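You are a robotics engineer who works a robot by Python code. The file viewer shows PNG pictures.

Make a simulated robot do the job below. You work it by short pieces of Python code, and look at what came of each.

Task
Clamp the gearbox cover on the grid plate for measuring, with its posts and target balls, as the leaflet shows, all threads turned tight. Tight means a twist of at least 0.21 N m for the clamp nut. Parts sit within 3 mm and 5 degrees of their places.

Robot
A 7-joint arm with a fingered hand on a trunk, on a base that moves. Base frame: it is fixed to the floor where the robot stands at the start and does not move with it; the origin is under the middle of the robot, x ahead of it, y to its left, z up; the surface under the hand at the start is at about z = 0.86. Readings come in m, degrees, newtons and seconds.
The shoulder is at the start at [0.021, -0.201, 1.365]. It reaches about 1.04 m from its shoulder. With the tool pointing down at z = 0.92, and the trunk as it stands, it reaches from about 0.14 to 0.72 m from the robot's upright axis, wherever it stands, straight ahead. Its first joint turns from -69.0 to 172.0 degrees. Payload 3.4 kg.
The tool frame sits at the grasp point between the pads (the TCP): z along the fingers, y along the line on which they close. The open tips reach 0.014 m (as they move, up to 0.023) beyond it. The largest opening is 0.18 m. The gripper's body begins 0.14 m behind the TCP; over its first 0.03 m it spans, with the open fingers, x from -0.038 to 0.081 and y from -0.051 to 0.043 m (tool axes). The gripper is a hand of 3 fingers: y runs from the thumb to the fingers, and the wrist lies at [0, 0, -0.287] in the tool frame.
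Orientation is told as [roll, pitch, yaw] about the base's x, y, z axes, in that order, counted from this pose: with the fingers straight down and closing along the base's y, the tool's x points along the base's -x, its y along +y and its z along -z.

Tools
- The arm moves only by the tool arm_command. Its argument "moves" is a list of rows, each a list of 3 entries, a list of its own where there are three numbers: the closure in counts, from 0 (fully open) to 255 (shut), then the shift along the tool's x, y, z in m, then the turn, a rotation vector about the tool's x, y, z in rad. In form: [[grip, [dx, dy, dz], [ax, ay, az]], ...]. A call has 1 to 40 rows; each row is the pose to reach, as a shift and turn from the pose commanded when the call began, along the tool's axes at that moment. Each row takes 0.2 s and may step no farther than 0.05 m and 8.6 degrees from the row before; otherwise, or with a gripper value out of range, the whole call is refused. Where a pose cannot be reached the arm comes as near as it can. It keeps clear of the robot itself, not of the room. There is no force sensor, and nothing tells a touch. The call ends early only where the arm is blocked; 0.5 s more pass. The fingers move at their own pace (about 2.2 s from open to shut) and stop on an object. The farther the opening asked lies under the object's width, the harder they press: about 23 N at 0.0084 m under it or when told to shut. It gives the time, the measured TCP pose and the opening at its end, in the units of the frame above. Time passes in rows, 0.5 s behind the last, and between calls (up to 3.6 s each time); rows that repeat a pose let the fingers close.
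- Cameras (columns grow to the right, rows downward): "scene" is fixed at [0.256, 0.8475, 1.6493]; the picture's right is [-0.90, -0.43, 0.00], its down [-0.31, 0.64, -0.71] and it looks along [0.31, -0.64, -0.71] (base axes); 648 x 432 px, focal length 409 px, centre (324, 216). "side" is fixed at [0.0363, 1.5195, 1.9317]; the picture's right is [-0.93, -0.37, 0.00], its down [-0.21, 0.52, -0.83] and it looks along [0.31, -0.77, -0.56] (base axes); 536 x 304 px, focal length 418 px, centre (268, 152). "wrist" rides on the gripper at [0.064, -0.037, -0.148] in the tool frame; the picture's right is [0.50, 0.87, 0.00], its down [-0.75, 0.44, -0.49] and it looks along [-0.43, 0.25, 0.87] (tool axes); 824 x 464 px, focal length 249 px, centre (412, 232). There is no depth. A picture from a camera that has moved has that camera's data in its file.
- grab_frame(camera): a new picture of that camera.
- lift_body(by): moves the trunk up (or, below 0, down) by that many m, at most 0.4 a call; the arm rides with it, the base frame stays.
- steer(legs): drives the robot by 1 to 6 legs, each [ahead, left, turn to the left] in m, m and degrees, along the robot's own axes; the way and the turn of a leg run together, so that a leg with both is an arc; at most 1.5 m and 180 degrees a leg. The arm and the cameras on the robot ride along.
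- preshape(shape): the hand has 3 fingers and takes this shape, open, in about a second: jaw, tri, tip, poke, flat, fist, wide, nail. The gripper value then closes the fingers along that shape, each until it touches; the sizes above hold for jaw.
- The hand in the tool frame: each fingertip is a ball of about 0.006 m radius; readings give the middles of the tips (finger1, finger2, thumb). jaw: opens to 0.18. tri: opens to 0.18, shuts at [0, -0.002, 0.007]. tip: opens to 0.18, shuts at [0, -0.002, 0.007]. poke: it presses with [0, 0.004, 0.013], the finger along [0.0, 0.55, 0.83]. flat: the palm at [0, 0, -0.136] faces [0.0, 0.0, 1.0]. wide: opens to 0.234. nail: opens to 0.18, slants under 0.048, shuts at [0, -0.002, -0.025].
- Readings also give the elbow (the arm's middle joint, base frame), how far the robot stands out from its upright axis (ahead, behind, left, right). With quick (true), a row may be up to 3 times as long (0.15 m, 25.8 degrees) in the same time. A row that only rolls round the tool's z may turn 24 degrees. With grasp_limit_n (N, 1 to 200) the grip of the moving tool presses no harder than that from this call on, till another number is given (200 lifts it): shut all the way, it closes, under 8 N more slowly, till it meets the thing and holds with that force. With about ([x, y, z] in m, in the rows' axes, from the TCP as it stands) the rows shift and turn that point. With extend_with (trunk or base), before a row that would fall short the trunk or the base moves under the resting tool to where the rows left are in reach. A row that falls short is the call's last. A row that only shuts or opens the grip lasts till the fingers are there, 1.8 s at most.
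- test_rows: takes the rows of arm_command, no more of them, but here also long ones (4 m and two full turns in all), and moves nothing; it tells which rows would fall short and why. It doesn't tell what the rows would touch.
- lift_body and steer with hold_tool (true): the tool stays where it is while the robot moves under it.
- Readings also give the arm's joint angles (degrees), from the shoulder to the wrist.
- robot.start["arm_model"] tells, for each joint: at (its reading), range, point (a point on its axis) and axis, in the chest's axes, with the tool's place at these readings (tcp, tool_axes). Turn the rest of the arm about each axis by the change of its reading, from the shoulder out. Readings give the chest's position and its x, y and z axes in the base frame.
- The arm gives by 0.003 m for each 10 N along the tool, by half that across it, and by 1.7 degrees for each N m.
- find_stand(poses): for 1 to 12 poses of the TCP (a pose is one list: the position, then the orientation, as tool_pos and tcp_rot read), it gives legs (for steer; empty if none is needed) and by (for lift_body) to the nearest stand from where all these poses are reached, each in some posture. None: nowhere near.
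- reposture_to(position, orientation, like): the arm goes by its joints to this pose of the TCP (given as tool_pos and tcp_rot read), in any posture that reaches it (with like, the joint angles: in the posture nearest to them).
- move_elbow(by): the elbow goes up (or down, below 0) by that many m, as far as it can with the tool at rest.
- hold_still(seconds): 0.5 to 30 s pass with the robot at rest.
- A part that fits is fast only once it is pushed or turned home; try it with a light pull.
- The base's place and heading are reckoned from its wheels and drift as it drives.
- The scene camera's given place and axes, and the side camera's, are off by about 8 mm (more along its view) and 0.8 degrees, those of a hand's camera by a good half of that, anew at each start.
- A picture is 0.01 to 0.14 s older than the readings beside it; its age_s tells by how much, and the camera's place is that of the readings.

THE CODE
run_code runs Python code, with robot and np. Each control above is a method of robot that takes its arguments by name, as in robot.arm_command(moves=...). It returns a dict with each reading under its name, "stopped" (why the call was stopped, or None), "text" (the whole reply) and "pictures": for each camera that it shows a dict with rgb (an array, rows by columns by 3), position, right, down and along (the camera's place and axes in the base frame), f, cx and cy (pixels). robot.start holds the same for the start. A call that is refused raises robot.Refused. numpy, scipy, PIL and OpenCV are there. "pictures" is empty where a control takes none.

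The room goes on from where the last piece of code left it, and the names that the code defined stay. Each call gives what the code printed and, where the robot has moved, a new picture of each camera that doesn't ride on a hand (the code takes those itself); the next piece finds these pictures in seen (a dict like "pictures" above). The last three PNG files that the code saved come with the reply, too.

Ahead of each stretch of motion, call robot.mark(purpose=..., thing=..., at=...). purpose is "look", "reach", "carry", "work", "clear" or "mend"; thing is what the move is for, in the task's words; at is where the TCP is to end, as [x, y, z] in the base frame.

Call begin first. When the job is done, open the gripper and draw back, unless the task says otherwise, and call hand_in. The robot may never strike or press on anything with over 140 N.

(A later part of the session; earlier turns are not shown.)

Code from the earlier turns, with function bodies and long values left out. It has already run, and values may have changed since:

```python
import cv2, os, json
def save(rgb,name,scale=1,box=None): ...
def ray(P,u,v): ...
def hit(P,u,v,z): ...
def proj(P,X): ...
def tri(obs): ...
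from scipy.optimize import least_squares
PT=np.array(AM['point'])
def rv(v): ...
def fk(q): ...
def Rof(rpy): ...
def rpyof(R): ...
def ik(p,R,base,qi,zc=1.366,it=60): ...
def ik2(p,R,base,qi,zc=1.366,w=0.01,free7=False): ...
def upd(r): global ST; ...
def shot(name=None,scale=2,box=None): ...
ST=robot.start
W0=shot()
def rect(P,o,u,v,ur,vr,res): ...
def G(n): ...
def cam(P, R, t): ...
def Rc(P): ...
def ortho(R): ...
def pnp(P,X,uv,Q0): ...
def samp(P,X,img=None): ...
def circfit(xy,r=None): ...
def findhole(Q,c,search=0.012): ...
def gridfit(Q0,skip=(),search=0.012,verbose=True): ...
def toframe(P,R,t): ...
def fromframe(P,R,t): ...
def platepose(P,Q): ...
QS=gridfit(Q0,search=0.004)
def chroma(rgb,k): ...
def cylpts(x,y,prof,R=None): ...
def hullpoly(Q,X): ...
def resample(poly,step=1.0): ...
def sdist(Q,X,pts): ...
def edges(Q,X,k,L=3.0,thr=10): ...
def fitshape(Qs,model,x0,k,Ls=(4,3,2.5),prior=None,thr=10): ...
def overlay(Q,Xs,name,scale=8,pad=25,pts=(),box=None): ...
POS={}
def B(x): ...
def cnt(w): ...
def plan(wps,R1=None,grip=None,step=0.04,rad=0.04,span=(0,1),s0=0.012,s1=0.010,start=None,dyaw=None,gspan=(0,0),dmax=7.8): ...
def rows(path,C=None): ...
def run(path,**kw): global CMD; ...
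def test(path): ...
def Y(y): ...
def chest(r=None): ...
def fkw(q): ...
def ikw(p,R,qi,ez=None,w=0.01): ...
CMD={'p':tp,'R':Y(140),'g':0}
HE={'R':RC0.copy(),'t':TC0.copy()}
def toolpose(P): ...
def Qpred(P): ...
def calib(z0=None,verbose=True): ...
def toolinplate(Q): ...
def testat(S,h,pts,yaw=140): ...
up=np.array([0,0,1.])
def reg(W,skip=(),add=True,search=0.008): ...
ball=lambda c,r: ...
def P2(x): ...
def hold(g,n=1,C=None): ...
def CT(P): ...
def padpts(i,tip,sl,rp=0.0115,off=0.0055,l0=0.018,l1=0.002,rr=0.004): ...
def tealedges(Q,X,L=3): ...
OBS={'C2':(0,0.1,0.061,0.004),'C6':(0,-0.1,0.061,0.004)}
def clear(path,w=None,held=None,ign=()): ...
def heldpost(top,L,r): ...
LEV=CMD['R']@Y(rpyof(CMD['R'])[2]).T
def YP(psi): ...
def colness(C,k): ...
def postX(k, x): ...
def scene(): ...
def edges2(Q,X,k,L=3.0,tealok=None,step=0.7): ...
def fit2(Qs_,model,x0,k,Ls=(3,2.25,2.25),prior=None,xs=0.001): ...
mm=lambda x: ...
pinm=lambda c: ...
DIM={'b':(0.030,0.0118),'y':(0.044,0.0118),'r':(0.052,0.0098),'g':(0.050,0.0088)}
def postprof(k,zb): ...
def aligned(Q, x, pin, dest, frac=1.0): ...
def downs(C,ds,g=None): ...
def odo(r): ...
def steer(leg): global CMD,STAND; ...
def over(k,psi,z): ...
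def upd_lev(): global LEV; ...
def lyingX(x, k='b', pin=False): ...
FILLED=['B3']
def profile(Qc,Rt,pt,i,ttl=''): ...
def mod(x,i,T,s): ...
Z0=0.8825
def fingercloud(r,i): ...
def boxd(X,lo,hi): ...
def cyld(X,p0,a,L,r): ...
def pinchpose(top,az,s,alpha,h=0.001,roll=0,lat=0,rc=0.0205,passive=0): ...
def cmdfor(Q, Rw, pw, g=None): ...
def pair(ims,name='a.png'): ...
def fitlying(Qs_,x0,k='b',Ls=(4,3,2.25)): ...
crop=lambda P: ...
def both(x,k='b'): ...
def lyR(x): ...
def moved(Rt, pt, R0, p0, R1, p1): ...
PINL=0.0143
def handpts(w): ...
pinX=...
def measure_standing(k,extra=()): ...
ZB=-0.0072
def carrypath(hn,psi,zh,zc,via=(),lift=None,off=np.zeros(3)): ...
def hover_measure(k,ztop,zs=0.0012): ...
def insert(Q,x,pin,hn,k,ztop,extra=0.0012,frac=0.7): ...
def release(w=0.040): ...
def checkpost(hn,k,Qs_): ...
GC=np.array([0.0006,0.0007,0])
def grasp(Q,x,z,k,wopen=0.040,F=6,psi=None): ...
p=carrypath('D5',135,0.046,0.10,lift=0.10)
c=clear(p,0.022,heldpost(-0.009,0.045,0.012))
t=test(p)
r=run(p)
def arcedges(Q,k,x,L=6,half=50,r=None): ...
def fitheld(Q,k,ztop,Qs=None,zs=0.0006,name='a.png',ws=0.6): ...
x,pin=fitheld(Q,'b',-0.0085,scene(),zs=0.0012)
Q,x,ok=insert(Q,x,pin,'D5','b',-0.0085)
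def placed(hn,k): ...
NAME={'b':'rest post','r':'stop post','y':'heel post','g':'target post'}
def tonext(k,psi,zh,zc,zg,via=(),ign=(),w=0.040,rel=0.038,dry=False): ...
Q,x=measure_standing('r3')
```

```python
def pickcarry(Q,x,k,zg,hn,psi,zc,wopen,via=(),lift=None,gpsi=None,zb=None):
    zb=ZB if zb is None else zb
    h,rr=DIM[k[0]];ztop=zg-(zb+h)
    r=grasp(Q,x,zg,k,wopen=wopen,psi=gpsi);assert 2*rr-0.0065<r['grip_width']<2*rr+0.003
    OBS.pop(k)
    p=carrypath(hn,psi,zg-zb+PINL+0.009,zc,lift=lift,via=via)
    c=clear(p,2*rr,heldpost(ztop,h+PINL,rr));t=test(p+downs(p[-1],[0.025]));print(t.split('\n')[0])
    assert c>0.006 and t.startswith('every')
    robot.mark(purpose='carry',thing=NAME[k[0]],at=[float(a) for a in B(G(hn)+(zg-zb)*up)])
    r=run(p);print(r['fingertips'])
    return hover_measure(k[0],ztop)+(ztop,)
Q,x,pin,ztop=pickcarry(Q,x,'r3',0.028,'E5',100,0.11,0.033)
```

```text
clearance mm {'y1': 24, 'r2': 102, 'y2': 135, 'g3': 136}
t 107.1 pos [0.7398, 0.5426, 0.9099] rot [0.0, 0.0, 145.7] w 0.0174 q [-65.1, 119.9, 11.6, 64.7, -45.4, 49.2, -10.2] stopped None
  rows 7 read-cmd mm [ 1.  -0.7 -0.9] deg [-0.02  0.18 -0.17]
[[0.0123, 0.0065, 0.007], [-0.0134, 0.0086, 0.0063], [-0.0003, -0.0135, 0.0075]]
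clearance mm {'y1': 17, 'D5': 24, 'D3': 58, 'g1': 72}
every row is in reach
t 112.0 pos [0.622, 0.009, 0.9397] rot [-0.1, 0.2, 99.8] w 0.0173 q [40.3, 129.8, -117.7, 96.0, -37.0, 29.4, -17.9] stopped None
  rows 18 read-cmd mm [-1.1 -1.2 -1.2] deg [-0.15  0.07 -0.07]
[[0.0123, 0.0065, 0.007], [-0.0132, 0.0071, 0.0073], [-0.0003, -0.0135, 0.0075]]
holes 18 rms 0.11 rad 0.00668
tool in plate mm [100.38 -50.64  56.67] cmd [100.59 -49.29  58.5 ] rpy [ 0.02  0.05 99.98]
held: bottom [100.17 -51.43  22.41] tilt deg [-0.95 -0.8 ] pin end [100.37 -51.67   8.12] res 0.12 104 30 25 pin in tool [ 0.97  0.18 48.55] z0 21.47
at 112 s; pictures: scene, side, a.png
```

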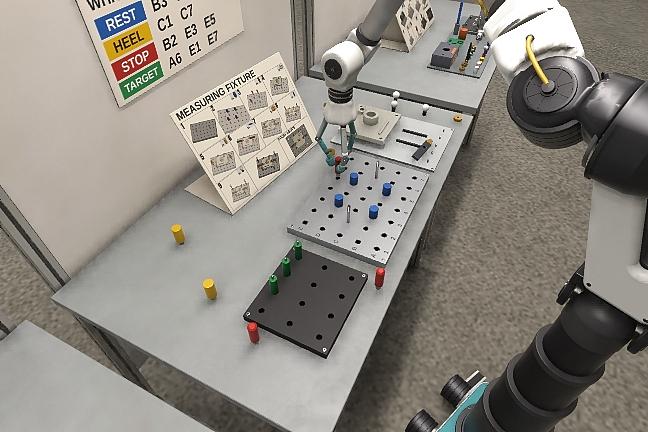

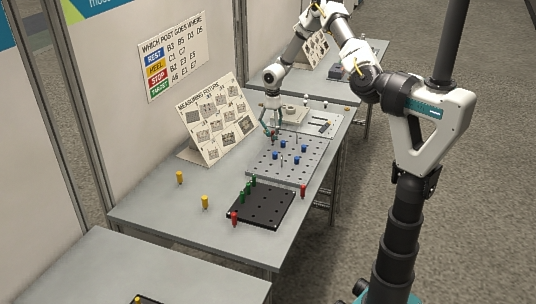

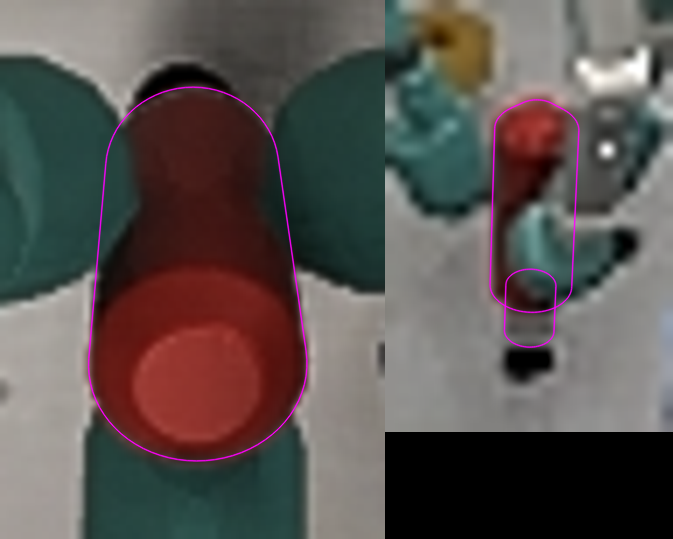

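```python
def measure_standing(k,zb=None):
    zb=ZB if zb is None else zb
    W=shot();Q=Qpred(W)
    x,e,n=fit2([Q],lambda x:cylpts(x[0],x[1],postprof(k[0],zb)),POS[k],k[0],Ls=(6,4,2.5,2.25))
    Rt,pt=toolinplate(Q);print(k,'seen at',x*1000,'known',POS[k]*1000,e,n,'tool',pt*1000,np.round(rpyof(Rt),2))
    overlay(Q,[cylpts(*x,postprof(k[0],zb))],'b.png',3,45)
    assert e<0.25 and n[0]>100 and np.linalg.norm(x-POS[k])<0.005
    return Q,x
Q,x,ok=insert(Q,x,pin,'E5','r',ztop);assert ok
placed('E5','r')
tonext('r2',130,0.078,0.105,0.028,ign=['E5'],rel=0.034,w=0.034)
Q,x=measure_standing('r2')
Q,x,pin,ztop=pickcarry(Q,x,'r2',0.028,'E3',105,0.125,0.034,lift=0.115)
```

```text
t 113.9 pos [0.6229, 0.0103, 0.9169] rot [0.2, -0.8, 99.7] w 0.0176 q [43.4, 127.3, -120.8, 94.0, -35.9, 28.8, -19.3] stopped None
  rows 8 read-cmd mm [-0.3 -1.  -0.4] deg [ 0.12 -0.02 -0.17]
holes 19 rms 0.119 rad 0.00667
tool in plate mm [100.92 -49.    34.43] cmd [100.7  -48.18  34.89] rpy [ 0.27 -0.95 99.98]
held: bottom [100.09 -49.77   0.7 ] tilt deg [-0.52  0.31] pin end [100.01 -49.9  -13.6 ] res 0.12 105 31 22 pin in tool [ 1.52  0.82 48.01] z0 -0.78
clearance mm {'D5': 16, 'r2': 20, 'g1': 29, 'g2': 29}
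every row is in reach
t 115.3 pos [0.6219, 0.0104, 0.9177] rot [0.3, -0.8, 99.7] w 0.0339 q [43.4, 127.3, -120.9, 94.1, -35.9, 28.7, -19.3] stopped None
  rows 2 read-cmd mm [-1.3 -0.9 -0.1] deg [ 0.1   0.08 -0.17]
t 119.9 pos [0.5649, 0.5429, 0.9617] rot [0.0, -0.2, 129.6] w 0.0342 q [-41.0, 134.5, -12.1, 102.0, -47.5, 31.7, 28.1] stopped None
  rows 17 read-cmd mm [1.2 0.1 0.6] deg [ 0.19  0.33 -0.27]
r2 seen at [ 37.554  481.8767] known [ 38.3199 482.1538] 0.085 [147] tool [ 39.265  482.4444  78.8571] [  0.03  -0.11 129.82]
clearance mm {'g3': 44, 'g2': 96, 'y1': 115, 'g1': 150}
t 122.7 pos [0.5621, 0.5433, 0.9106] rot [0.0, -0.2, 129.6] w 0.0186 q [-50.1, 134.2, -9.0, 99.3, -47.7, 26.7, 28.7] stopped None
  rows 7 read-cmd mm [0.  0.1 0.4] deg [ 0.25  0.42 -0.27]
[[0.0112, 0.0071, 0.007], [-0.0121, 0.007, 0.0069], [0.0005, -0.0133, 0.0071]]
clearance mm {'g3': 5, 'g2': 6, 'g1': 8, 'D3': 22}
every row is in reach
Traceback (most recent call last):
  File "code67", line 14, in <module>
    Q,x,pin,ztop=pickcarry(Q,x,'r2',0.028,'E3',105,0.125,0.034,lift=0.115)
                 ~~~~~~~~~^^^^^^^^^^^^^^^^^^^^^^^^^^^^^^^^^^^^^^^^^^^^^^^^
  File "code66", line 9, in pickcarry
    assert c>0.006 and t.startswith('every')
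           ^^^^^^^^^^^^^^^^^^^^^^^^^^^^^^^^^
AssertionError
at 123 s; pictures: scene, side, b.png
```

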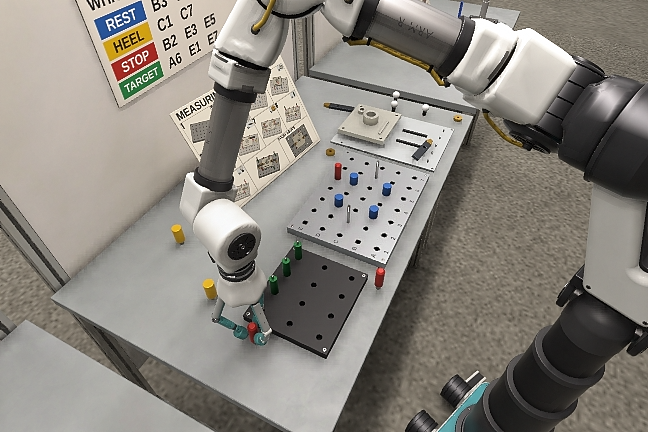

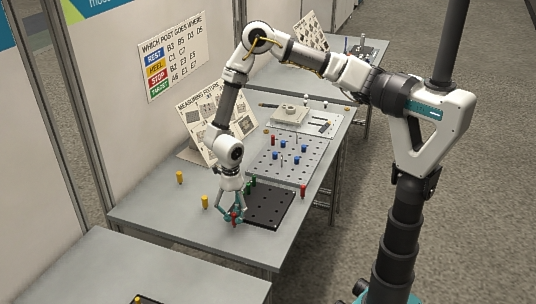

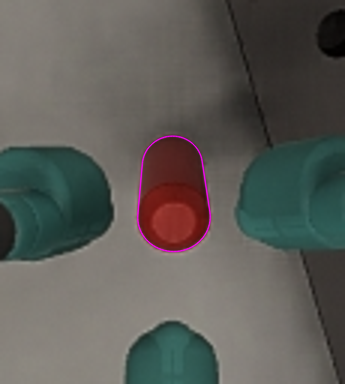

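```python
def carry(k,zg,hn,psi,zc,via=(),lift=None,zb=None):
    zb=ZB if zb is None else zb
    h,rr=DIM[k];ztop=zg-(zb+h)
    p=carrypath(hn,psi,zg-zb+PINL+0.009,zc,lift=lift,via=via)
    c=clear(p,2*rr,heldpost(ztop,h+PINL,rr));t=test(p+downs(p[-1],[0.025]));print(t.split('\n')[0])
    assert c>0.006 and t.startswith('every')
    robot.mark(purpose='carry',thing=NAME[k],at=[float(a) for a in B(G(hn)+(zg-zb)*up)])
    r=run(p);print(r['fingertips'])
    return hover_measure(k,ztop)+(ztop,)
Q,x,pin,ztop=carry('r',0.028,'E3',105,0.135)
```

```text
clearance mm {'D3': 22, 'g2': 23, 'g3': 23, 'g1': 23}
every row is in reach
t 127.2 pos [0.6234, 0.11, 0.941] rot [-0.3, 0.0, 104.6] w 0.0189 q [29.5, 126.5, -102.7, 103.3, -45.5, 26.7, -3.6] stopped None
  rows 16 read-cmd mm [-0.1 -0.2 -0. ] deg [ 0.11 -0.09 -0.27]
[[0.0112, 0.0071, 0.007], [-0.0121, 0.007, 0.0069], [0.0005, -0.0133, 0.0071]]
holes 15 rms 0.123 rad 0.0068
tool in plate mm [100.46  50.25  58.7 ] cmd [100.52  50.76  58.5 ] rpy [ -0.11  -0.02 104.91]
held: bottom [101.22  49.18  24.25] tilt deg [-0.51 -0.55] pin end [101.36  49.06   9.95] res 0.11 101 31 32 pin in tool [ 1.4  -0.47 48.75] z0 23.5
at 127 s; pictures: scene, side, a.png
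```

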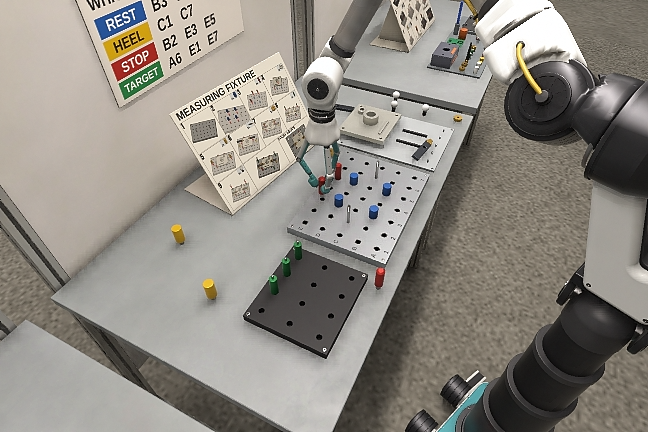

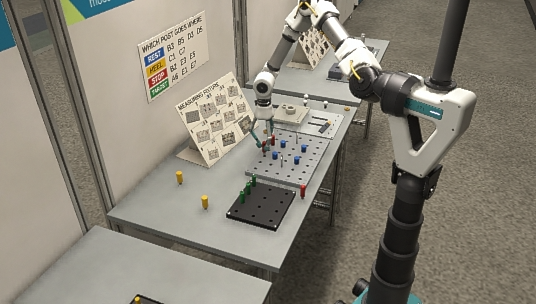

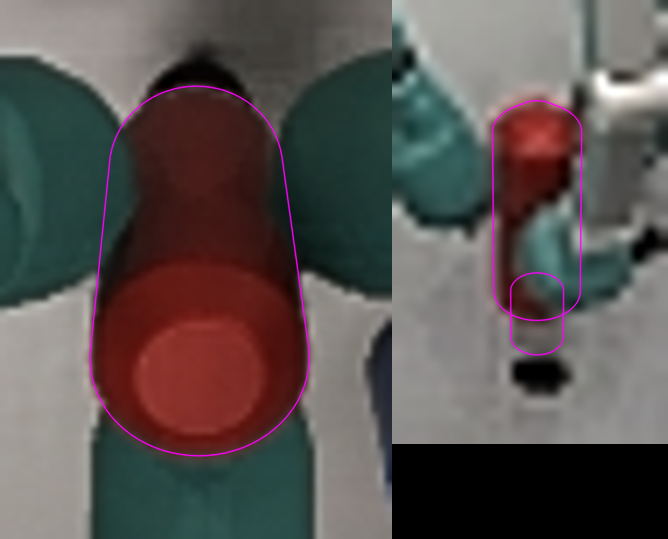

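```python
Q,x,ok=insert(Q,x,pin,'E3','r',ztop);assert ok
placed('E3','r');calib(z0=Z0,verbose=False)
psi=165;p=release(0.034);c=P2(CMD['p'])
q=plan([B([c[0],c[1],0.098]),B([-0.06,0.19,0.098]),over('r1',psi,0.072)],LEV@YP(psi),cnt(0.034),span=(0.15,0.9),s0=0.008,s1=0.008,step=0.045,start=p[-1])
cl=clear(p+q,0.036,ign=['E3']);t=test(q+downs(q[-1],[0.044]));print(t.split('\n')[0])
assert cl>0.006 and t.startswith('every')
run(p);robot.mark(purpose='reach',thing='stop post',at=[float(a) for a in over('r1',psi,0.028)]);run(q)
Q,x=measure_standing('r1')
```

```text
t 129.0 pos [0.6222, 0.1102, 0.9171] rot [-0.3, -0.5, 104.5] w 0.0182 q [31.0, 123.4, -105.3, 101.6, -45.0, 24.7, -4.4] stopped None
  rows 8 read-cmd mm [-0.3 -0.7  1.5] deg [ 0.24 -0.34 -0.37]
holes 15 rms 0.154 rad 0.0068
tool in plate mm [99.53 50.39 34.39] cmd [99.5  51.4  33.06] rpy [ -0.02  -0.57 104.91]
held: bottom [100.19  49.74   0.87] tilt deg [0.12 0.08] pin end [100.17  49.77 -13.43] res 0.1 101 31 29 pin in tool [ 1.24 -0.44 47.82] z0 -0.82
clearance mm {'D3': 12, 'r1': 15, 'C2': 19, 'E5': 33}
every row is in reach
t 130.4 pos [0.621, 0.1094, 0.916] rot [0.4, -0.4, 104.6] w 0.0347 q [30.8, 123.1, -105.2, 101.3, -44.8, 25.2, -4.4] stopped None
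  rows 2 read-cmd mm [-1.5 -1.5 -0.1] deg [-0.04  0.31 -0.27]
t 133.7 pos [0.3837, 0.3048, 0.9559] rot [-0.2, 0.0, 164.6] w 0.035 q [0.6, 120.4, -50.9, 144.5, -114.7, 37.2, 44.5] stopped None
  rows 13 read-cmd mm [1.2 2.1 1.2] deg [ 0.25  0.17 -0.25]
r1 seen at [-140.8496  240.7853] known [-140.9867  241.0638] 0.106 [151] tool [-139.6059  243.2535   73.6024] [ -0.07   0.04 164.91]
at 134 s; pictures: scene, side, b.png
```

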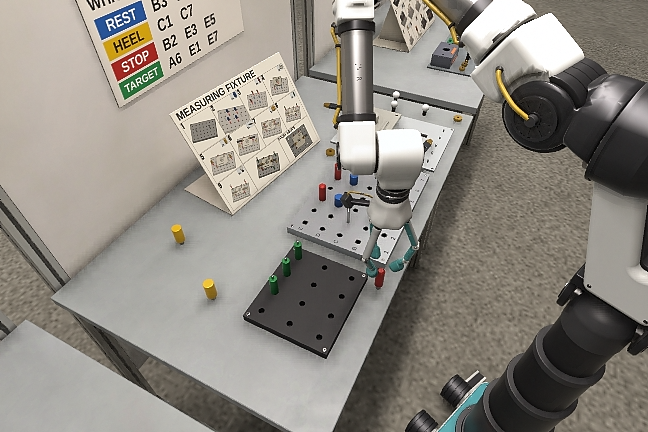

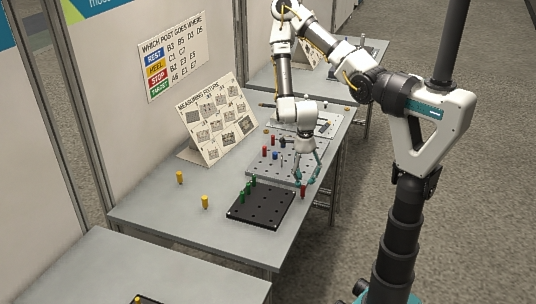

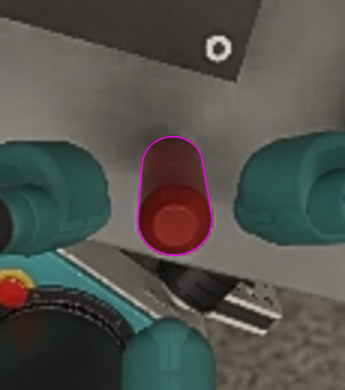

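```python
r=grasp(Q,x,0.028,'r1',wopen=0.035);assert 0.0135<r['grip_width']<0.023
OBS.pop('r1')
Q,x,pin,ztop=carry('r',0.028,'B2',165,0.076,lift=0.066)
```

```text
clearance mm {'C2': 127, 'B3': 142, 'g1': 144, 'g2': 150}
t 137.2 pos [0.3812, 0.3008, 0.9112] rot [-0.2, 0.0, 164.6] w 0.0177 q [-0.2, 110.5, -52.8, 141.4, -123.7, 42.3, 48.9] stopped None
  rows 6 read-cmd mm [ 0.4 -0.3  2.1] deg [ 0.3   0.11 -0.25]
[[0.0114, 0.0078, 0.0074], [-0.0136, 0.0064, 0.0071], [0.0, -0.0139, 0.0071]]
clearance mm {'C2': 19, 'B3': 22, 'D3': 66, 'E3': 105}
every row is in reach
t 139.4 pos [0.4726, 0.1602, 0.9399] rot [-0.2, -0.1, 164.6] w 0.0181 q [-13.6, 130.9, -74.4, 128.2, -117.7, -2.0, 30.2] stopped None
  rows 8 read-cmd mm [-0.1 -0.9 -1.2] deg [ 0.28  0.26 -0.25]
[[0.0114, 0.0078, 0.0074], [-0.0136, 0.0064, 0.0071], [0.0, -0.0139, 0.0071]]
holes 16 rms 0.109 rad 0.00681
tool in plate mm [-50.36  99.88  57.85] cmd [-50.4  100.83  58.5 ] rpy [ -0.08  -0.12 164.92]
held: bottom [-49.56  99.58  23.57] tilt deg [ 0.24 -1.63] pin end [-49.16  99.64   9.27] res 0.12 105 30 23 pin in tool [ 1.32 -0.02 48.57] z0 22.65
at 139 s; pictures: scene, side, a.png
```

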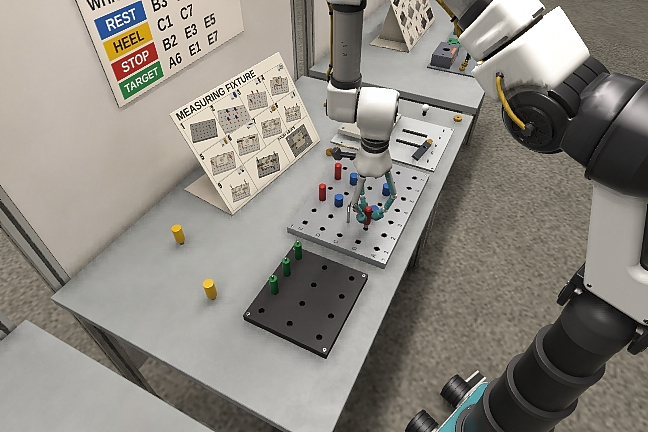

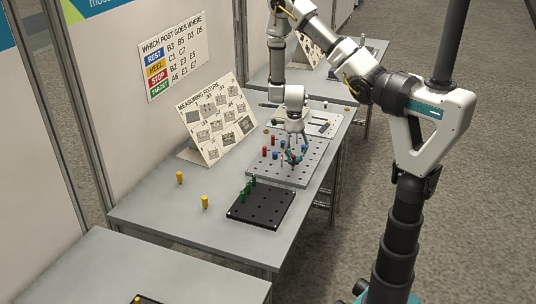

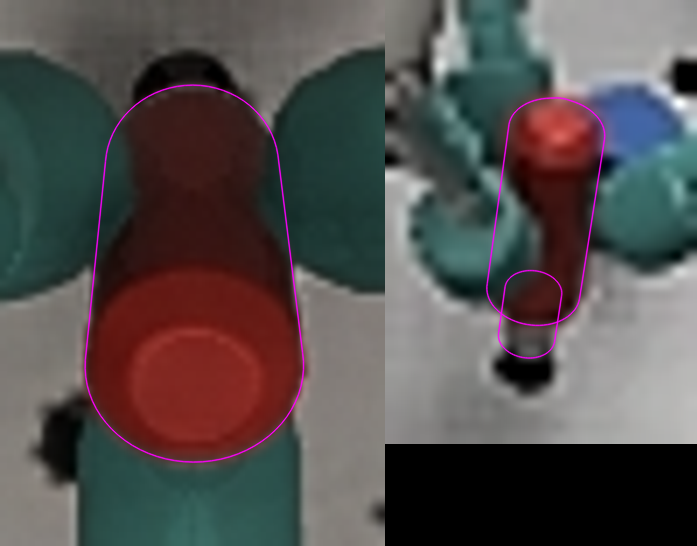

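```python
Q,x,ok=insert(Q,x,pin,'B2','r',ztop,frac=0.5);print(ok)
R0_,p0_=toolpose(W0);C0_=cam(W0,R0_@HE['R'],p0_+R0_@HE['t'])
QW0=gridfit(toframe(C0_,rv([0,0,np.radians(-0.9)]),np.array([0.521,0.050,Z0])),search=0.012);print(QW0['N'],toolinplate(QW0)[1],rv([0,0,np.radians(0.9)])@(p0_-[0.521,0.05,Z0]))
cw=lambda u,v:(290+u/5,70+v/5);cs=lambda u,v:(280+u/8,80+v/8)
feat={'holeNR':(cw(615,925),cs(934,284)),'holeNL':(cw(974,1102),cs(806,467)),'holeFR':(cw(437,1172),cs(649,209)),'holeFL':(cw(770,1311),cs(506,383)),'boss':(cw(712,1195),cs(728,271)),'small':(cw(540,1203),cs(655,235)),
'cNR':(cw(603,876),cs(972,275)),'cNL':(cw(1027,1092),cs(826,490)),'cFL':(cw(781,1338),cs(464,391)),'cFR':(cw(390,1183),cs(634,192)),
'nut1':(cw(593,177),cs(1424,299)),'nut2':(cw(968,1345),cs(403,570)),'ball1':(cw(440,593),cs(1164,220)),'ball2':(cw(163,844),cs(929,116)),'ball3':(cw(365,893),cs(915,191)),'st1hole':(cw(1146,752),cs(1160,533)),'st2hole':(cw(334,1260),cs(455,203)),'tray':(cw(818,298),cs(1393,397))}
FE={}
for k,(a,b) in feat.items():
    X,e=tri([(QW0,*a),(QS,*b)]);FE[k]=X;print(k,np.round(X*1000,1),e)
```

```text
t 141.2 pos [0.4736, 0.1615, 0.9167] rot [0.3, -0.6, 164.6] w 0.018 q [-12.4, 126.5, -73.7, 126.1, -117.4, 1.1, 29.3] stopped None
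  rows 8 read-cmd mm [ 1.  -0.1  0.4] deg [ 0.04  0.06 -0.25]
holes 12 rms 0.105 rad 0.00681
tool in plate mm [-50.12 101.07  34.33] cmd [-50.55 101.29  33.74] rpy [  0.36  -0.52 164.89]
held: bottom [-49.9  100.17   1.02] tilt deg [-0.36 -0.21] pin end [-49.85 100.08 -13.28] res 0.09 106 29 18 pin in tool [ 0.95  0.58 47.61] z0 -0.87
True
holes 11 rms 0.077 rad 0.00646
['A1', 'A2', 'B7', 'C7', 'D5', 'D6', 'D7', 'E4', 'E5', 'E6', 'E7'] [-0.0935 -0.509   0.2041] [-0.0905 -0.4995  0.2028]
holeNR [  53.9 -426.    13.1] [array([ 0., -0.]), array([-0., -0.])]
holeNL [  54.1 -274.    13.5] [array([ 0., -0.]), array([-0., -0.])]
holeFR [ 186.3 -426.6   13.9] [array([-0.1,  0.2]), array([0.1, 0.1])]
holeFL [ 186.1 -274.4   13.8] [array([-0. ,  0.1]), array([0., 0.])]
boss [ 119.2 -348.5   43. ] [array([-0.4,  0.7]), array([0.3, 0.3])]
small [ 169.2 -390.4   25.2] [array([-0.,  0.]), array([0., 0.])]
cNR [  40.4 -439.2   13.1] [array([-0.3,  0.6]), array([0.2, 0.2])]
cNL [  40.4 -261.2   14.4] [array([-0.1,  0.2]), array([0.1, 0.1])]
cFL [ 198.4 -260.8   13.8] [array([-0.2,  0.3]), array([0.1, 0.2])]
cFR [ 199.7 -439.3   13.3] [array([ 0.2, -0.4]), array([-0.1, -0.2])]
nut1 [-134.  -544.2   -8.4] [array([-0.3,  0.6]), array([0.2, 0.1])]
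nut2 [ 181.7 -168.3   -9.1] [array([ 0., -0.]), array([-0., -0.])]
ball1 [ -18.1 -528.5    8.3] [array([-0.1,  0.2]), array([0.1, 0.1])]
ball2 [ 105.5 -568.2    8.5] [array([-0.2,  0.3]), array([0.1, 0.1])]
ball3 [  89.  -502.9    8.2] [array([-0.1,  0.2]), array([0.1, 0.1])]
st1hole [ -82.9 -310.6    1.6] [array([-0.1,  0.1]), array([0.1, 0. ])]
st2hole [ 282.7 -432.2  -12.1] [array([-0.4,  0.6]), array([0.2, 0.3])]
tray [-139.4 -474.9  -16.1] [array([-0.3,  0.6]), array([0.2, 0.1])]
at 141 s; pictures: scene, side
```

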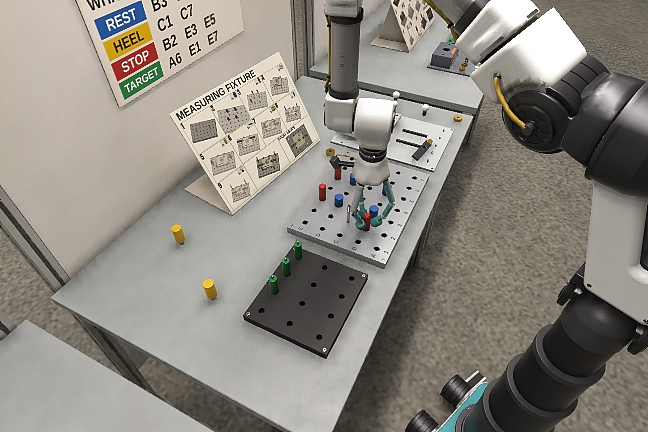

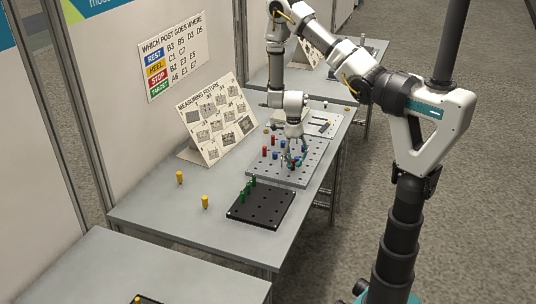

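```python
POS['y1']=np.array([0.1845,0.4344]);POS['y2']=np.array([0.3574,0.3374])
cc=np.array([0.120,-0.350,0])
def testat2(S,h,poses,dz=0):
    Rb,tb=chest();S_now=Rb@PT[1]+tb;hn=np.degrees(np.arctan2(Rb[1,0],Rb[0,0]));Qz=rv([0,0,np.radians(hn-h)])
    path=[{'p':Qz@(B(p)+dz*up-[S[0],S[1],0])+[S_now[0],S_now[1],0],'R':Qz@YP(psi),'g':100} for p,psi in poses]
    t=test(path).split('\n')[0];return 'ok' if t.startswith('every') else t[17:120]
for S,h in [((0.25,0.12),62),((0.26,0.14),66),((0.24,0.10),55)]:
    a=[([0.03,-0.04,0.12],150),(cc+0.09*up,111),(cc+0.034*up,111),(cc+0.11*up,111),([0.01,0,0.11],111),([0.01,0,0.064],111),([0.01,0,0.12],111)]
    b=[([*POS['y1'],0.1],140),([*POS['y1'],0.025],140),([*POS['y1'],0.12],140),(G('C1')+0.12*up,150),(G('C1')+0.03*up,150),(G('C1')+0.12*up,150)]
    c=[([*POS['y2'],0.1],140),([*POS['y2'],0.025],140),([*POS['y2'],0.12],140),(G('C7')+0.12*up,120),(G('C7')+0.03*up,120)]
    print(S,h,testat2(S,h,a),'|',testat2(S,h,[a[0]]+b),'|',testat2(S,h,[a[0]]+c))
overlay(QW0,[cylpts(*cc[:2],[(0.0137,0.027),(0.043,0.027)]),np.array([[cc[0]+a*0.0795,cc[1]+b*0.0895,z] for a in(-1,1) for b in(-1,1) for z in(0,0.0137)])],'a.png',6,10);
```

```text
(0.25, 0.12) 62 ok |  row 2, 3, 4, 5, 6, 7 (row 2: joint 2, 5 at its end (1 is at the shoulder); short by 0.438 m and 9.0 de |  row 2, 3, 4, 5 (row 2: joint 2, 5 at its end (1 is at the shoulder); short by 0.411 m and 8.0 degrees;
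(0.26, 0.14) 66 ok |  row 2, 3, 4, 5, 6, 7 (row 2: joint 2, 5 at its end (1 is at the shoulder); short by 0.389 m and 8.0 de |  row 2, 3, 4, 5 (row 2: joint 2, 5 at its end (1 is at the shoulder); short by 0.307 m and 6.0 degrees;
(0.24, 0.1) 55  row 1, 5, 7 (row 1: joint 2, 5 at its end (1 is at the shoulder); short by 0.007 m and 0.0 degrees; an |  row 1, 2, 3, 4, 5, 6, 7 (row 1: joint 2, 5 at its end (1 is at the shoulder); short by 0.007 m and 0.0 |  row 1, 2, 3, 4, 5 (row 1: joint 2, 5 at its end (1 is at the shoulder); short by 0.007 m and 0.0 degre
at 141 s; pictures: scene, side, a.png
```

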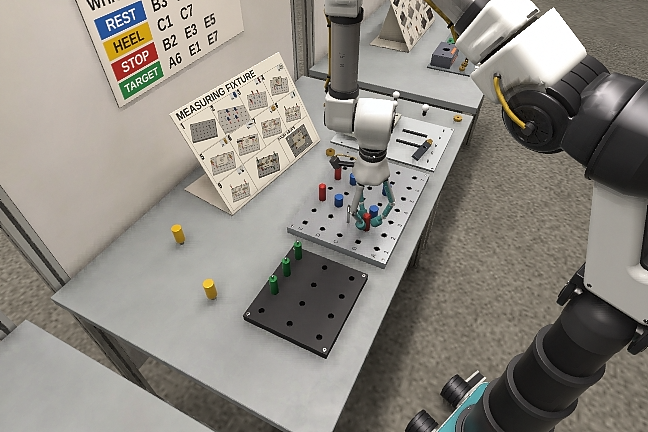

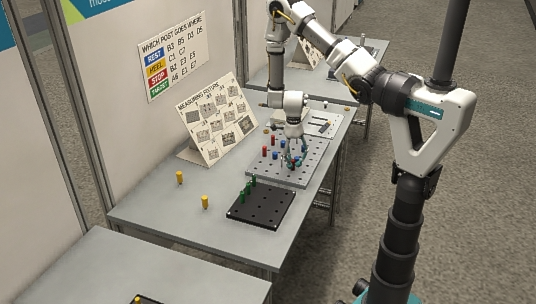

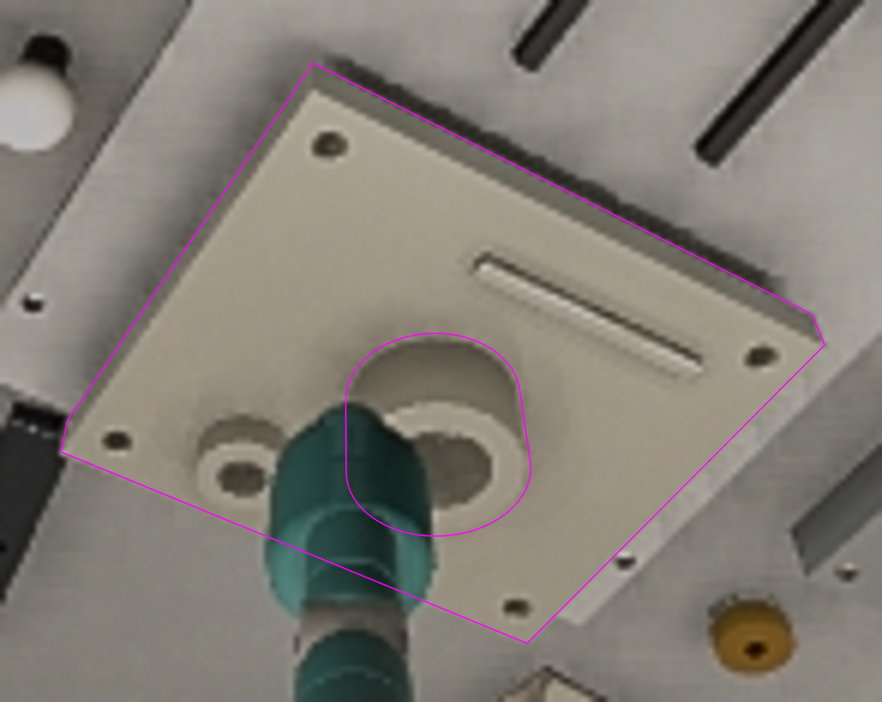

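```python
def seqA(start): return [(start,160),([0.04,-0.15,0.12],130),(cc+0.09*up,111),(cc+0.034*up,111),(cc+0.11*up,111),([0.01,0,0.11],111),([0.01,0,0.064],111),([0.01,0,0.12],111),([0.08,0.2,0.11],125),([*POS['y1'],0.1],140),([*POS['y1'],0.025],140),([*POS['y1'],0.12],140),(G('C1')+0.12*up,150),(G('C1')+0.03*up,150),(G('C1')+0.12*up,150),([*POS['y2'],0.1],140),([*POS['y2'],0.025],140),([*POS['y2'],0.12],140),(G('C7')+0.12*up,120)]
Rb,tb=chest();Sn=(Rb@PT[1]+tb)[:2];print(Sn)
for S,h,dz in [(Sn,66.8,0),(Sn,66.8,0.08),((0.21,0.20),62,0),((0.21,0.22),66,0),((0.22,0.18),55,0),((0.22,0.2),50,0),((0.23,0.22),58,0)]:
    st=np.array([-0.05+S[0]-Sn[0],0.1+S[1]-Sn[1],0.115])
    print(S,h,dz,testat2(S,h,seqA(st),dz))
```

```text
[0.1818 0.2612]
[0.1818 0.2612] 66.8 0  row 10, 11, 12, 13, 16, 17, 18 (row 10: joint 2, 5 at its end (1 is at the shoulder); short by 0.204 m
[0.1818 0.2612] 66.8 0.08  row 1, 2, 9, 10, 11, 12, 13, 14, 15, 16, 17 (row 1: joint 2 at its end (1 is at the shoulder); short b
(0.21, 0.2) 62 0  row 9, 10, 11, 12, 13, 15, 16, 17, 18 (row 9: joint 2, 5 at its end (1 is at the shoulder); short by 0
(0.21, 0.22) 66 0  row 9, 10, 11, 12, 13, 15, 16, 17, 18 (row 9: joint 2, 5 at its end (1 is at the shoulder); short by 0
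(0.22, 0.18) 55 0  row 9, 10, 11, 12, 13, 14, 15, 16, 17, 18, 19 (row 9: joint 2, 5 at its end (1 is at the shoulder); sh
(0.22, 0.2) 50 0  row 9, 10, 11, 12, 13, 14, 15, 16, 17, 18, 19 (row 9: joint 2, 5 at its end (1 is at the shoulder); sh
(0.23, 0.22) 58 0  row 9, 10, 11, 12, 13, 15, 16, 17, 18, 19 (row 9: joint 2, 5 at its end (1 is at the shoulder); short
at 141 s; pictures: scene, side
```

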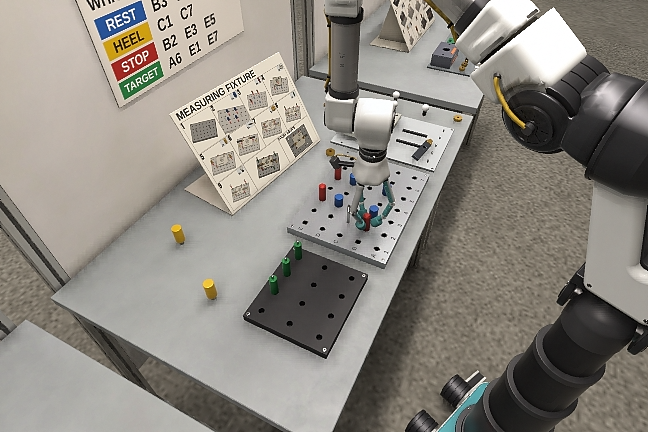

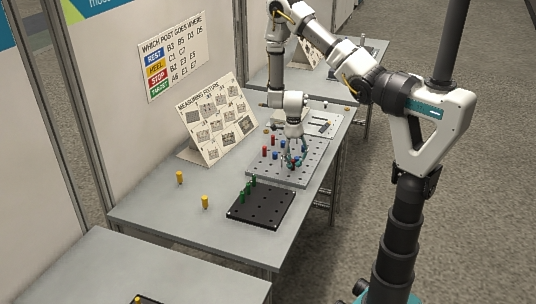

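```python
def testseq(S,h,pre,poses,dz=0):
    Rb,tb=chest();S_now=Rb@PT[1]+tb;hn=np.degrees(np.arctan2(Rb[1,0],Rb[0,0]));Qz=rv([0,0,np.radians(hn-h)])
    path=[{'p':B(p),'R':YP(psi),'g':100} for p,psi in pre]+[{'p':Qz@(B(p)+dz*up-[S[0],S[1],0])+[S_now[0],S_now[1],0],'R':Qz@YP(psi),'g':100} for p,psi in poses]
    t=test(path).split('\n')[0];return 'ok' if t.startswith('every') else t[17:130]
rest=seqA([0,0,0])[2:]
for pre in ([([-0.05,0.1,0.09],165),([0.0,0.15,0.105],160),([0.08,0.1,0.11],140)],[([-0.05,0.1,0.09],165),([0.08,0.1,0.11],140)]):
  for S,h,dz in [(Sn,66.8,0),((0.21,0.20),62,0),((0.22,0.18),64,0),((0.24,0.16),64,0)]:
    print(S,h,dz,testseq(S,h,pre,rest,dz))
```

```text
[0.1818 0.2612] 66.8 0  row 11, 12, 13, 14, 17, 18, 19 (row 11: joint 2, 5 at its end (1 is at the shoulder); short by 0.203 m and 12.0 
(0.21, 0.2) 62 0  row 10, 11, 12, 13, 14, 16, 17, 18, 19 (row 10: joint 2, 5 at its end (1 is at the shoulder); short by 0.096 m a
(0.22, 0.18) 64 0  row 10, 11, 12, 13, 14, 16, 17, 18, 19 (row 10: joint 2, 5 at its end (1 is at the shoulder); short by 0.115 m a
(0.24, 0.16) 64 0  row 10, 11, 12, 13, 14, 15, 16, 17, 18, 19, 20 (row 10: joint 2 at its end (1 is at the shoulder); short by 0.15
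[0.1818 0.2612] 66.8 0  row 10, 11, 12, 13, 16, 17, 18 (row 10: joint 2, 5 at its end (1 is at the shoulder); short by 0.205 m and 12.0 
(0.21, 0.2) 62 0  row 9, 10, 11, 12, 13, 15, 16, 17, 18 (row 9: joint 2, 5 at its end (1 is at the shoulder); short by 0.096 m and
(0.22, 0.18) 64 0  row 9, 10, 11, 12, 13, 15, 16, 17, 18 (row 9: joint 2, 5 at its end (1 is at the shoulder); short by 0.115 m and
(0.24, 0.16) 64 0  row 9, 10, 11, 12, 13, 14, 15, 16, 17, 18, 19 (row 9: joint 2, 5 at its end (1 is at the shoulder); short by 0.1
at 141 s; pictures: scene, side
```

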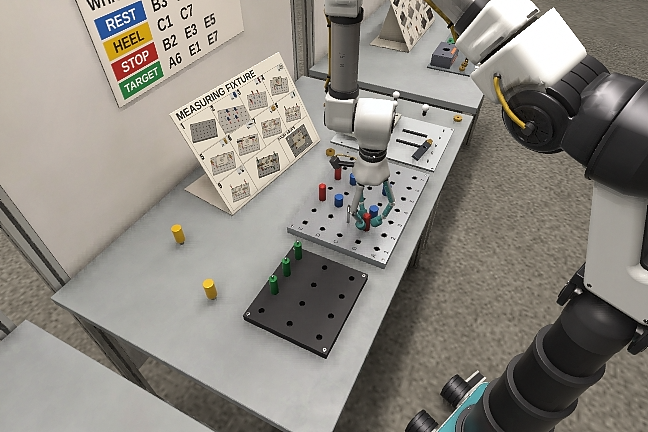

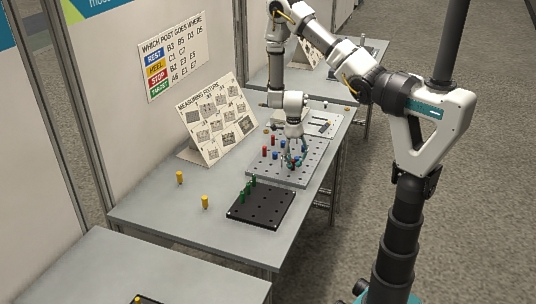

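```python
def seqB(via): return [(cc+0.09*up,111),(cc+0.034*up,111),(cc+0.11*up,111),([0.01,0,0.11],111),([0.01,0,0.064],111),([0.01,0,0.115],111)]+[(v,140) for v in via]+[([*POS['y1'],0.1],140),([*POS['y1'],0.025],140),([*POS['y1'],0.12],140),(G('C1')+0.12*up,150),(G('C1')+0.03*up,150),(G('C1')+0.10*up,150),([0.1,0.3,0.1],140),([*POS['y2'],0.1],140),([*POS['y2'],0.025],140),([*POS['y2'],0.12],140),(G('C7')+0.12*up,120)]
pre=[([-0.05,0.1,0.115],165)]
for via in ([[-0.02,0.15,0.105],[0.02,0.33,0.10]],[[-0.05,0.2,0.10],[-0.03,0.38,0.10]]):
  for S,h,dz in [(Sn,66.8,0),((0.21,0.20),62,0),((0.22,0.18),66,0),((0.22,0.22),66,0)]:
    print(S,h,dz,testseq(S,h,pre,seqB(via),dz))
```

```text
[0.1818 0.2612] 66.8 0  row 9, 10, 11, 12, 13, 16, 17, 18, 19 (row 9: joint 2, 5 at its end (1 is at the shoulder); short by 0.117 m and
(0.21, 0.2) 62 0  row 8, 9, 10, 11, 12, 13, 15, 16, 17, 18, 19 (row 8: joint 2 at its end (1 is at the shoulder); short by 0.038 m
(0.22, 0.18) 66 0  row 8, 9, 10, 11, 12, 13, 15, 16, 17, 18, 19 (row 8: joint 2 at its end (1 is at the shoulder); short by 0.033 m
(0.22, 0.22) 66 0  row 9, 10, 11, 12, 13, 16, 17, 18, 19 (row 9: joint 2 at its end (1 is at the shoulder); short by 0.172 m and 0.
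[0.1818 0.2612] 66.8 0  row 9, 10, 11, 12, 13, 16, 17, 18, 19 (row 9: joint 2 at its end (1 is at the shoulder); short by 0.167 m and 0.
(0.21, 0.2) 62 0  row 8, 9, 10, 11, 12, 13, 15, 16, 17, 18, 19 (row 8: joint 2 at its end (1 is at the shoulder); short by 0.083 m
(0.22, 0.18) 66 0  row 8, 9, 10, 11, 12, 13, 15, 16, 17, 18, 19 (row 8: joint 2 at its end (1 is at the shoulder); short by 0.078 m
(0.22, 0.22) 66 0  row 18 (row 18: joint 1 at its end (1 is at the shoulder); short by 0.026 m and 0.0 degrees; another posture of
at 141 s; pictures: scene, side
```

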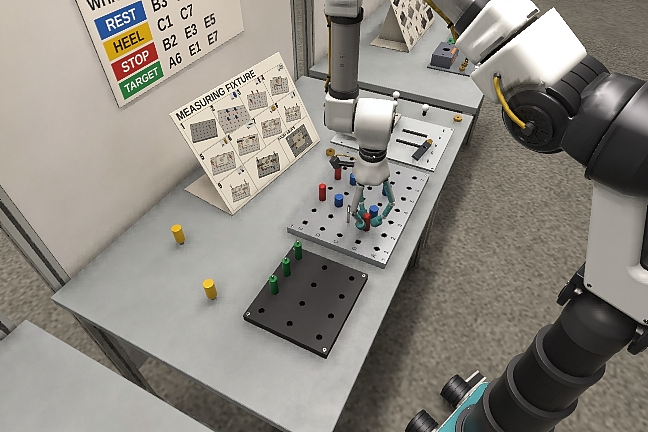

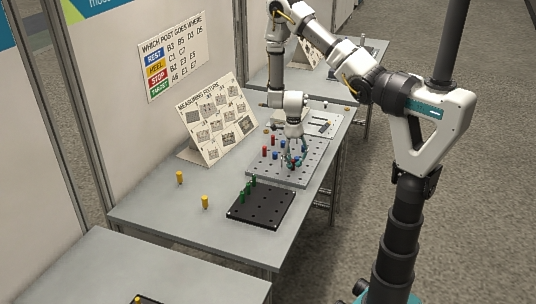

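```python
qc=np.radians(ST['joint angles']);x0_,R0_,pts=fkw(qc);print(pts[3],ST['elbow'])
for dzz in (0.0,0.06):
  for ez in (1.53,1.50,1.47):
    q1,e=ikw(x0_+dzz*up,R0_,qc+np.radians([0,-10,10,0,10,20,0]),ez,w=0.002);print(dzz,ez,np.round(np.degrees(q1)),np.round(fkw(q1)[2][3],3))
placed('B2','r')
p=release(0.034);p+=plan([p[-1]['p']+0.075*up],LEV@YP(165),start=p[-1],s0=0.008,s1=0.02,span=(0.3,1))
assert clear(p,0.036,ign=['B2'])>0.006;run(p);print(ST['elbow'])
qc=np.radians(ST['joint angles']);x0_,R0_,pts=fkw(qc)
for ez in (1.56,1.53,1.50,1.47):
    q1,e=ikw(x0_,R0_,qc+np.radians([0,-10,10,0,10,30,0]),ez,w=0.002);print(ez,np.round(np.degrees(q1)),np.round(fkw(q1)[2][3],3))
W=shot('a.png');Q=reg(W,skip=FILLED);Qs=scene()
for hn,k in [('B3','b'),('B5','b'),('D3','b'),('D5','b'),('E3','r'),('E5','r'),('B2','r')]:
    try: checkpost(hn,k,[Q,Qs])
    except Exception as ex: print(hn,ex)
```

```text
[0.5039 0.181  1.5634] [0.5062, 0.1829, 1.5619]
0.0 1.53 [-43. 132. -67. 125. -86. -24.   5.] [0.528 0.299 1.533]
0.0 1.5 [-55. 137. -64. 125. -83. -34.   7.] [0.531 0.354 1.503]
0.0 1.47 [-64. 141. -62. 125. -81. -42.   9.] [0.528 0.394 1.474]
0.06 1.53 [  52.  140. -103.  129.  -89.   43.  -23.] [ 0.347 -0.046  1.531]
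0.06 1.5 [  60.  141. -104.  129.  -91.   49.  -23.] [ 0.329 -0.069  1.501]
0.06 1.47 [  67.  143. -106.  129.  -94.   56.  -23.] [ 0.313 -0.086  1.471]
clearance mm {'B3': 12, 'C2': 19, 'D3': 48, 'E3': 93}
t 144.0 pos [0.4721, 0.1607, 0.9901] rot [0.1, -0.1, 164.6] w 0.0355 q [-20.2, 141.7, -73.3, 131.9, -123.0, -11.3, 39.0] stopped None
  rows 6 read-cmd mm [-0.5 -0.9 -1.7] deg [-0.01  0.34 -0.25]
[0.4651, 0.257, 1.627]
1.56 [-47. 146. -74. 130. -96. -37.  17.] [0.49  0.38  1.562]
1.53 [-51. 147. -73. 130. -94. -40.  16.] [0.493 0.393 1.55 ]
1.5 [-52. 147. -73. 130. -94. -42.  16.] [0.494 0.397 1.545]
1.47 [-53. 147. -74. 130. -93. -43.  16.] [0.496 0.4   1.54 ]
holes 18 rms 0.097 rad 0.00681
tool in plate mm [-51.43 100.02 108.62] cmd [-50.57 101.35 109.24] rpy [  0.    -0.12 164.91]
B3 off mm [-2.4  8.1 10.5] tilt [-6.4 -2.9] 0.124 [0, 46]
B5 off mm [  6.1 -21.7 -20.1] tilt [1.5 1.1] 0.099 [0, 27]
D3 off mm [0.2 0.3 0.4] tilt [ 0.3 -0.1] 0.09 [178, 57]
D5 off mm [-0.2 -0.4 -0.6] tilt [-0.1 -0.1] 0.098 [200, 25]
E3 off mm [-0.2 -0.1  0.7] tilt [-1.  -0.6] 0.087 [63, 65]
E5 off mm [-0.   0.3  0.1] tilt [0.8 0.3] 0.084 [308, 63]
B2 off mm [-0.1  0.3  0.5] tilt [ 0.3 -0.2] 0.081 [133, 59]
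at 144 s; pictures: scene, side, a.png
```

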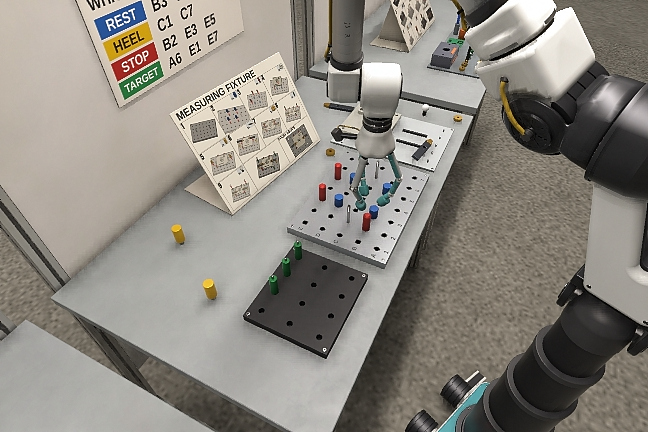

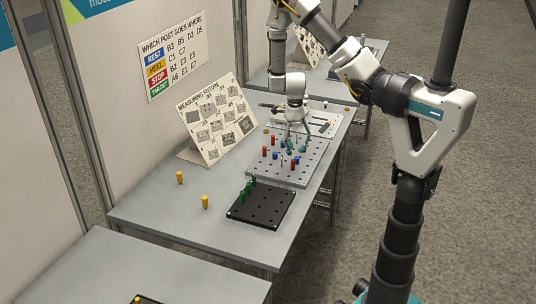

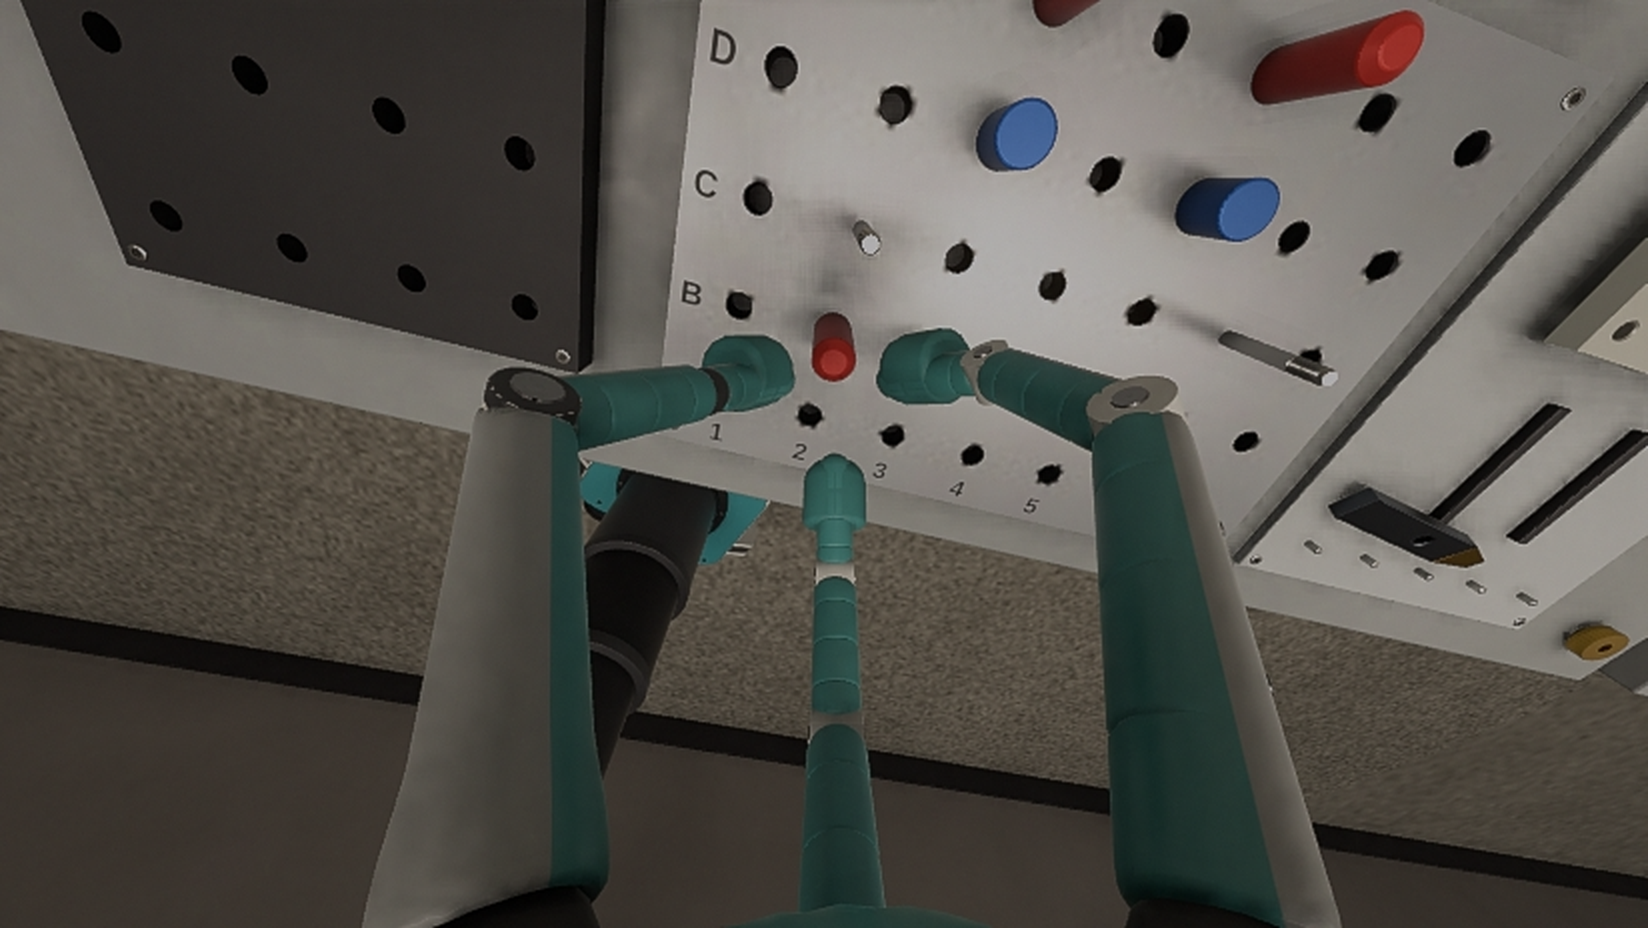

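```python
calib(z0=Z0,verbose=False)
for z in (0.034,0.09):
    q1,e=ikw(B(cc+z*up),YP(111),np.radians([45,110,-120,40,-20,50,-60]),w=0.003);print(z,np.round(np.degrees(q1)),round(e,4))
for tp,psi in [(np.array([0.08,-0.17,0.15]),120),(cc+[-0.02,0.04,0.14],111)]:
    q1,e=ikw(B(tp),YP(psi),np.radians([45,120,-120,80,-40,40,-50]),w=0.003);print(np.round(np.degrees(q1)),round(e,4))
    for t in np.linspace(0,1,6):
        x_,R_2,pts=fkw(qc+(q1-qc)*t);print('  ',np.round(P2(x_),3),np.round(rpyof(R_2)))
print(robot.find_stand(poses=[[*map(float,B(cc+0.034*up)),0,0,111],[*map(float,B([*POS['y2'],0.025])),0,0,140],[*map(float,B([*POS['y1'],0.025])),0,0,140]])['text'])
```

```text
0.034 [ 111.  131.  -97.   15. -102.   79.  -69.] 0.0001
0.09 [ 101.  134. -102.   23.  -89.   82.  -64.] 0.0
[ -21.  122. -117.  102.   62.   50. -121.] 0.0
   [-0.058  0.1    0.112] [  0.   0. 165.]
   [-0.019 -0.001  0.11 ] [ 14.  12. 155.]
   [-0.039 -0.088  0.122] [ 29.  13. 144.]
   [-0.063 -0.121  0.128] [ 33.   6. 129.]
   [-0.026 -0.13   0.125] [ 22.  -2. 118.]
   [ 0.08 -0.17  0.15] [ -0.  -0. 120.]
[  76.  141. -120.   50.  -55.   70.  -54.] 0.0
   [-0.058  0.1    0.112] [  0.   0. 165.]
   [0.154 0.021 0.176] [  0.  28. 160.]
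   [ 0.245 -0.116  0.257] [  2.  42. 145.]
   [ 0.228 -0.25   0.274] [  2.  39. 128.]
   [ 0.161 -0.32   0.22 ] [  3.  23. 115.]
   [ 0.1  -0.31  0.14] [ -0.  -0. 111.]
legs: [[0.0, -0.15, 0.0]]
by: -0.1
at 144 s; pictures: scene, side
```

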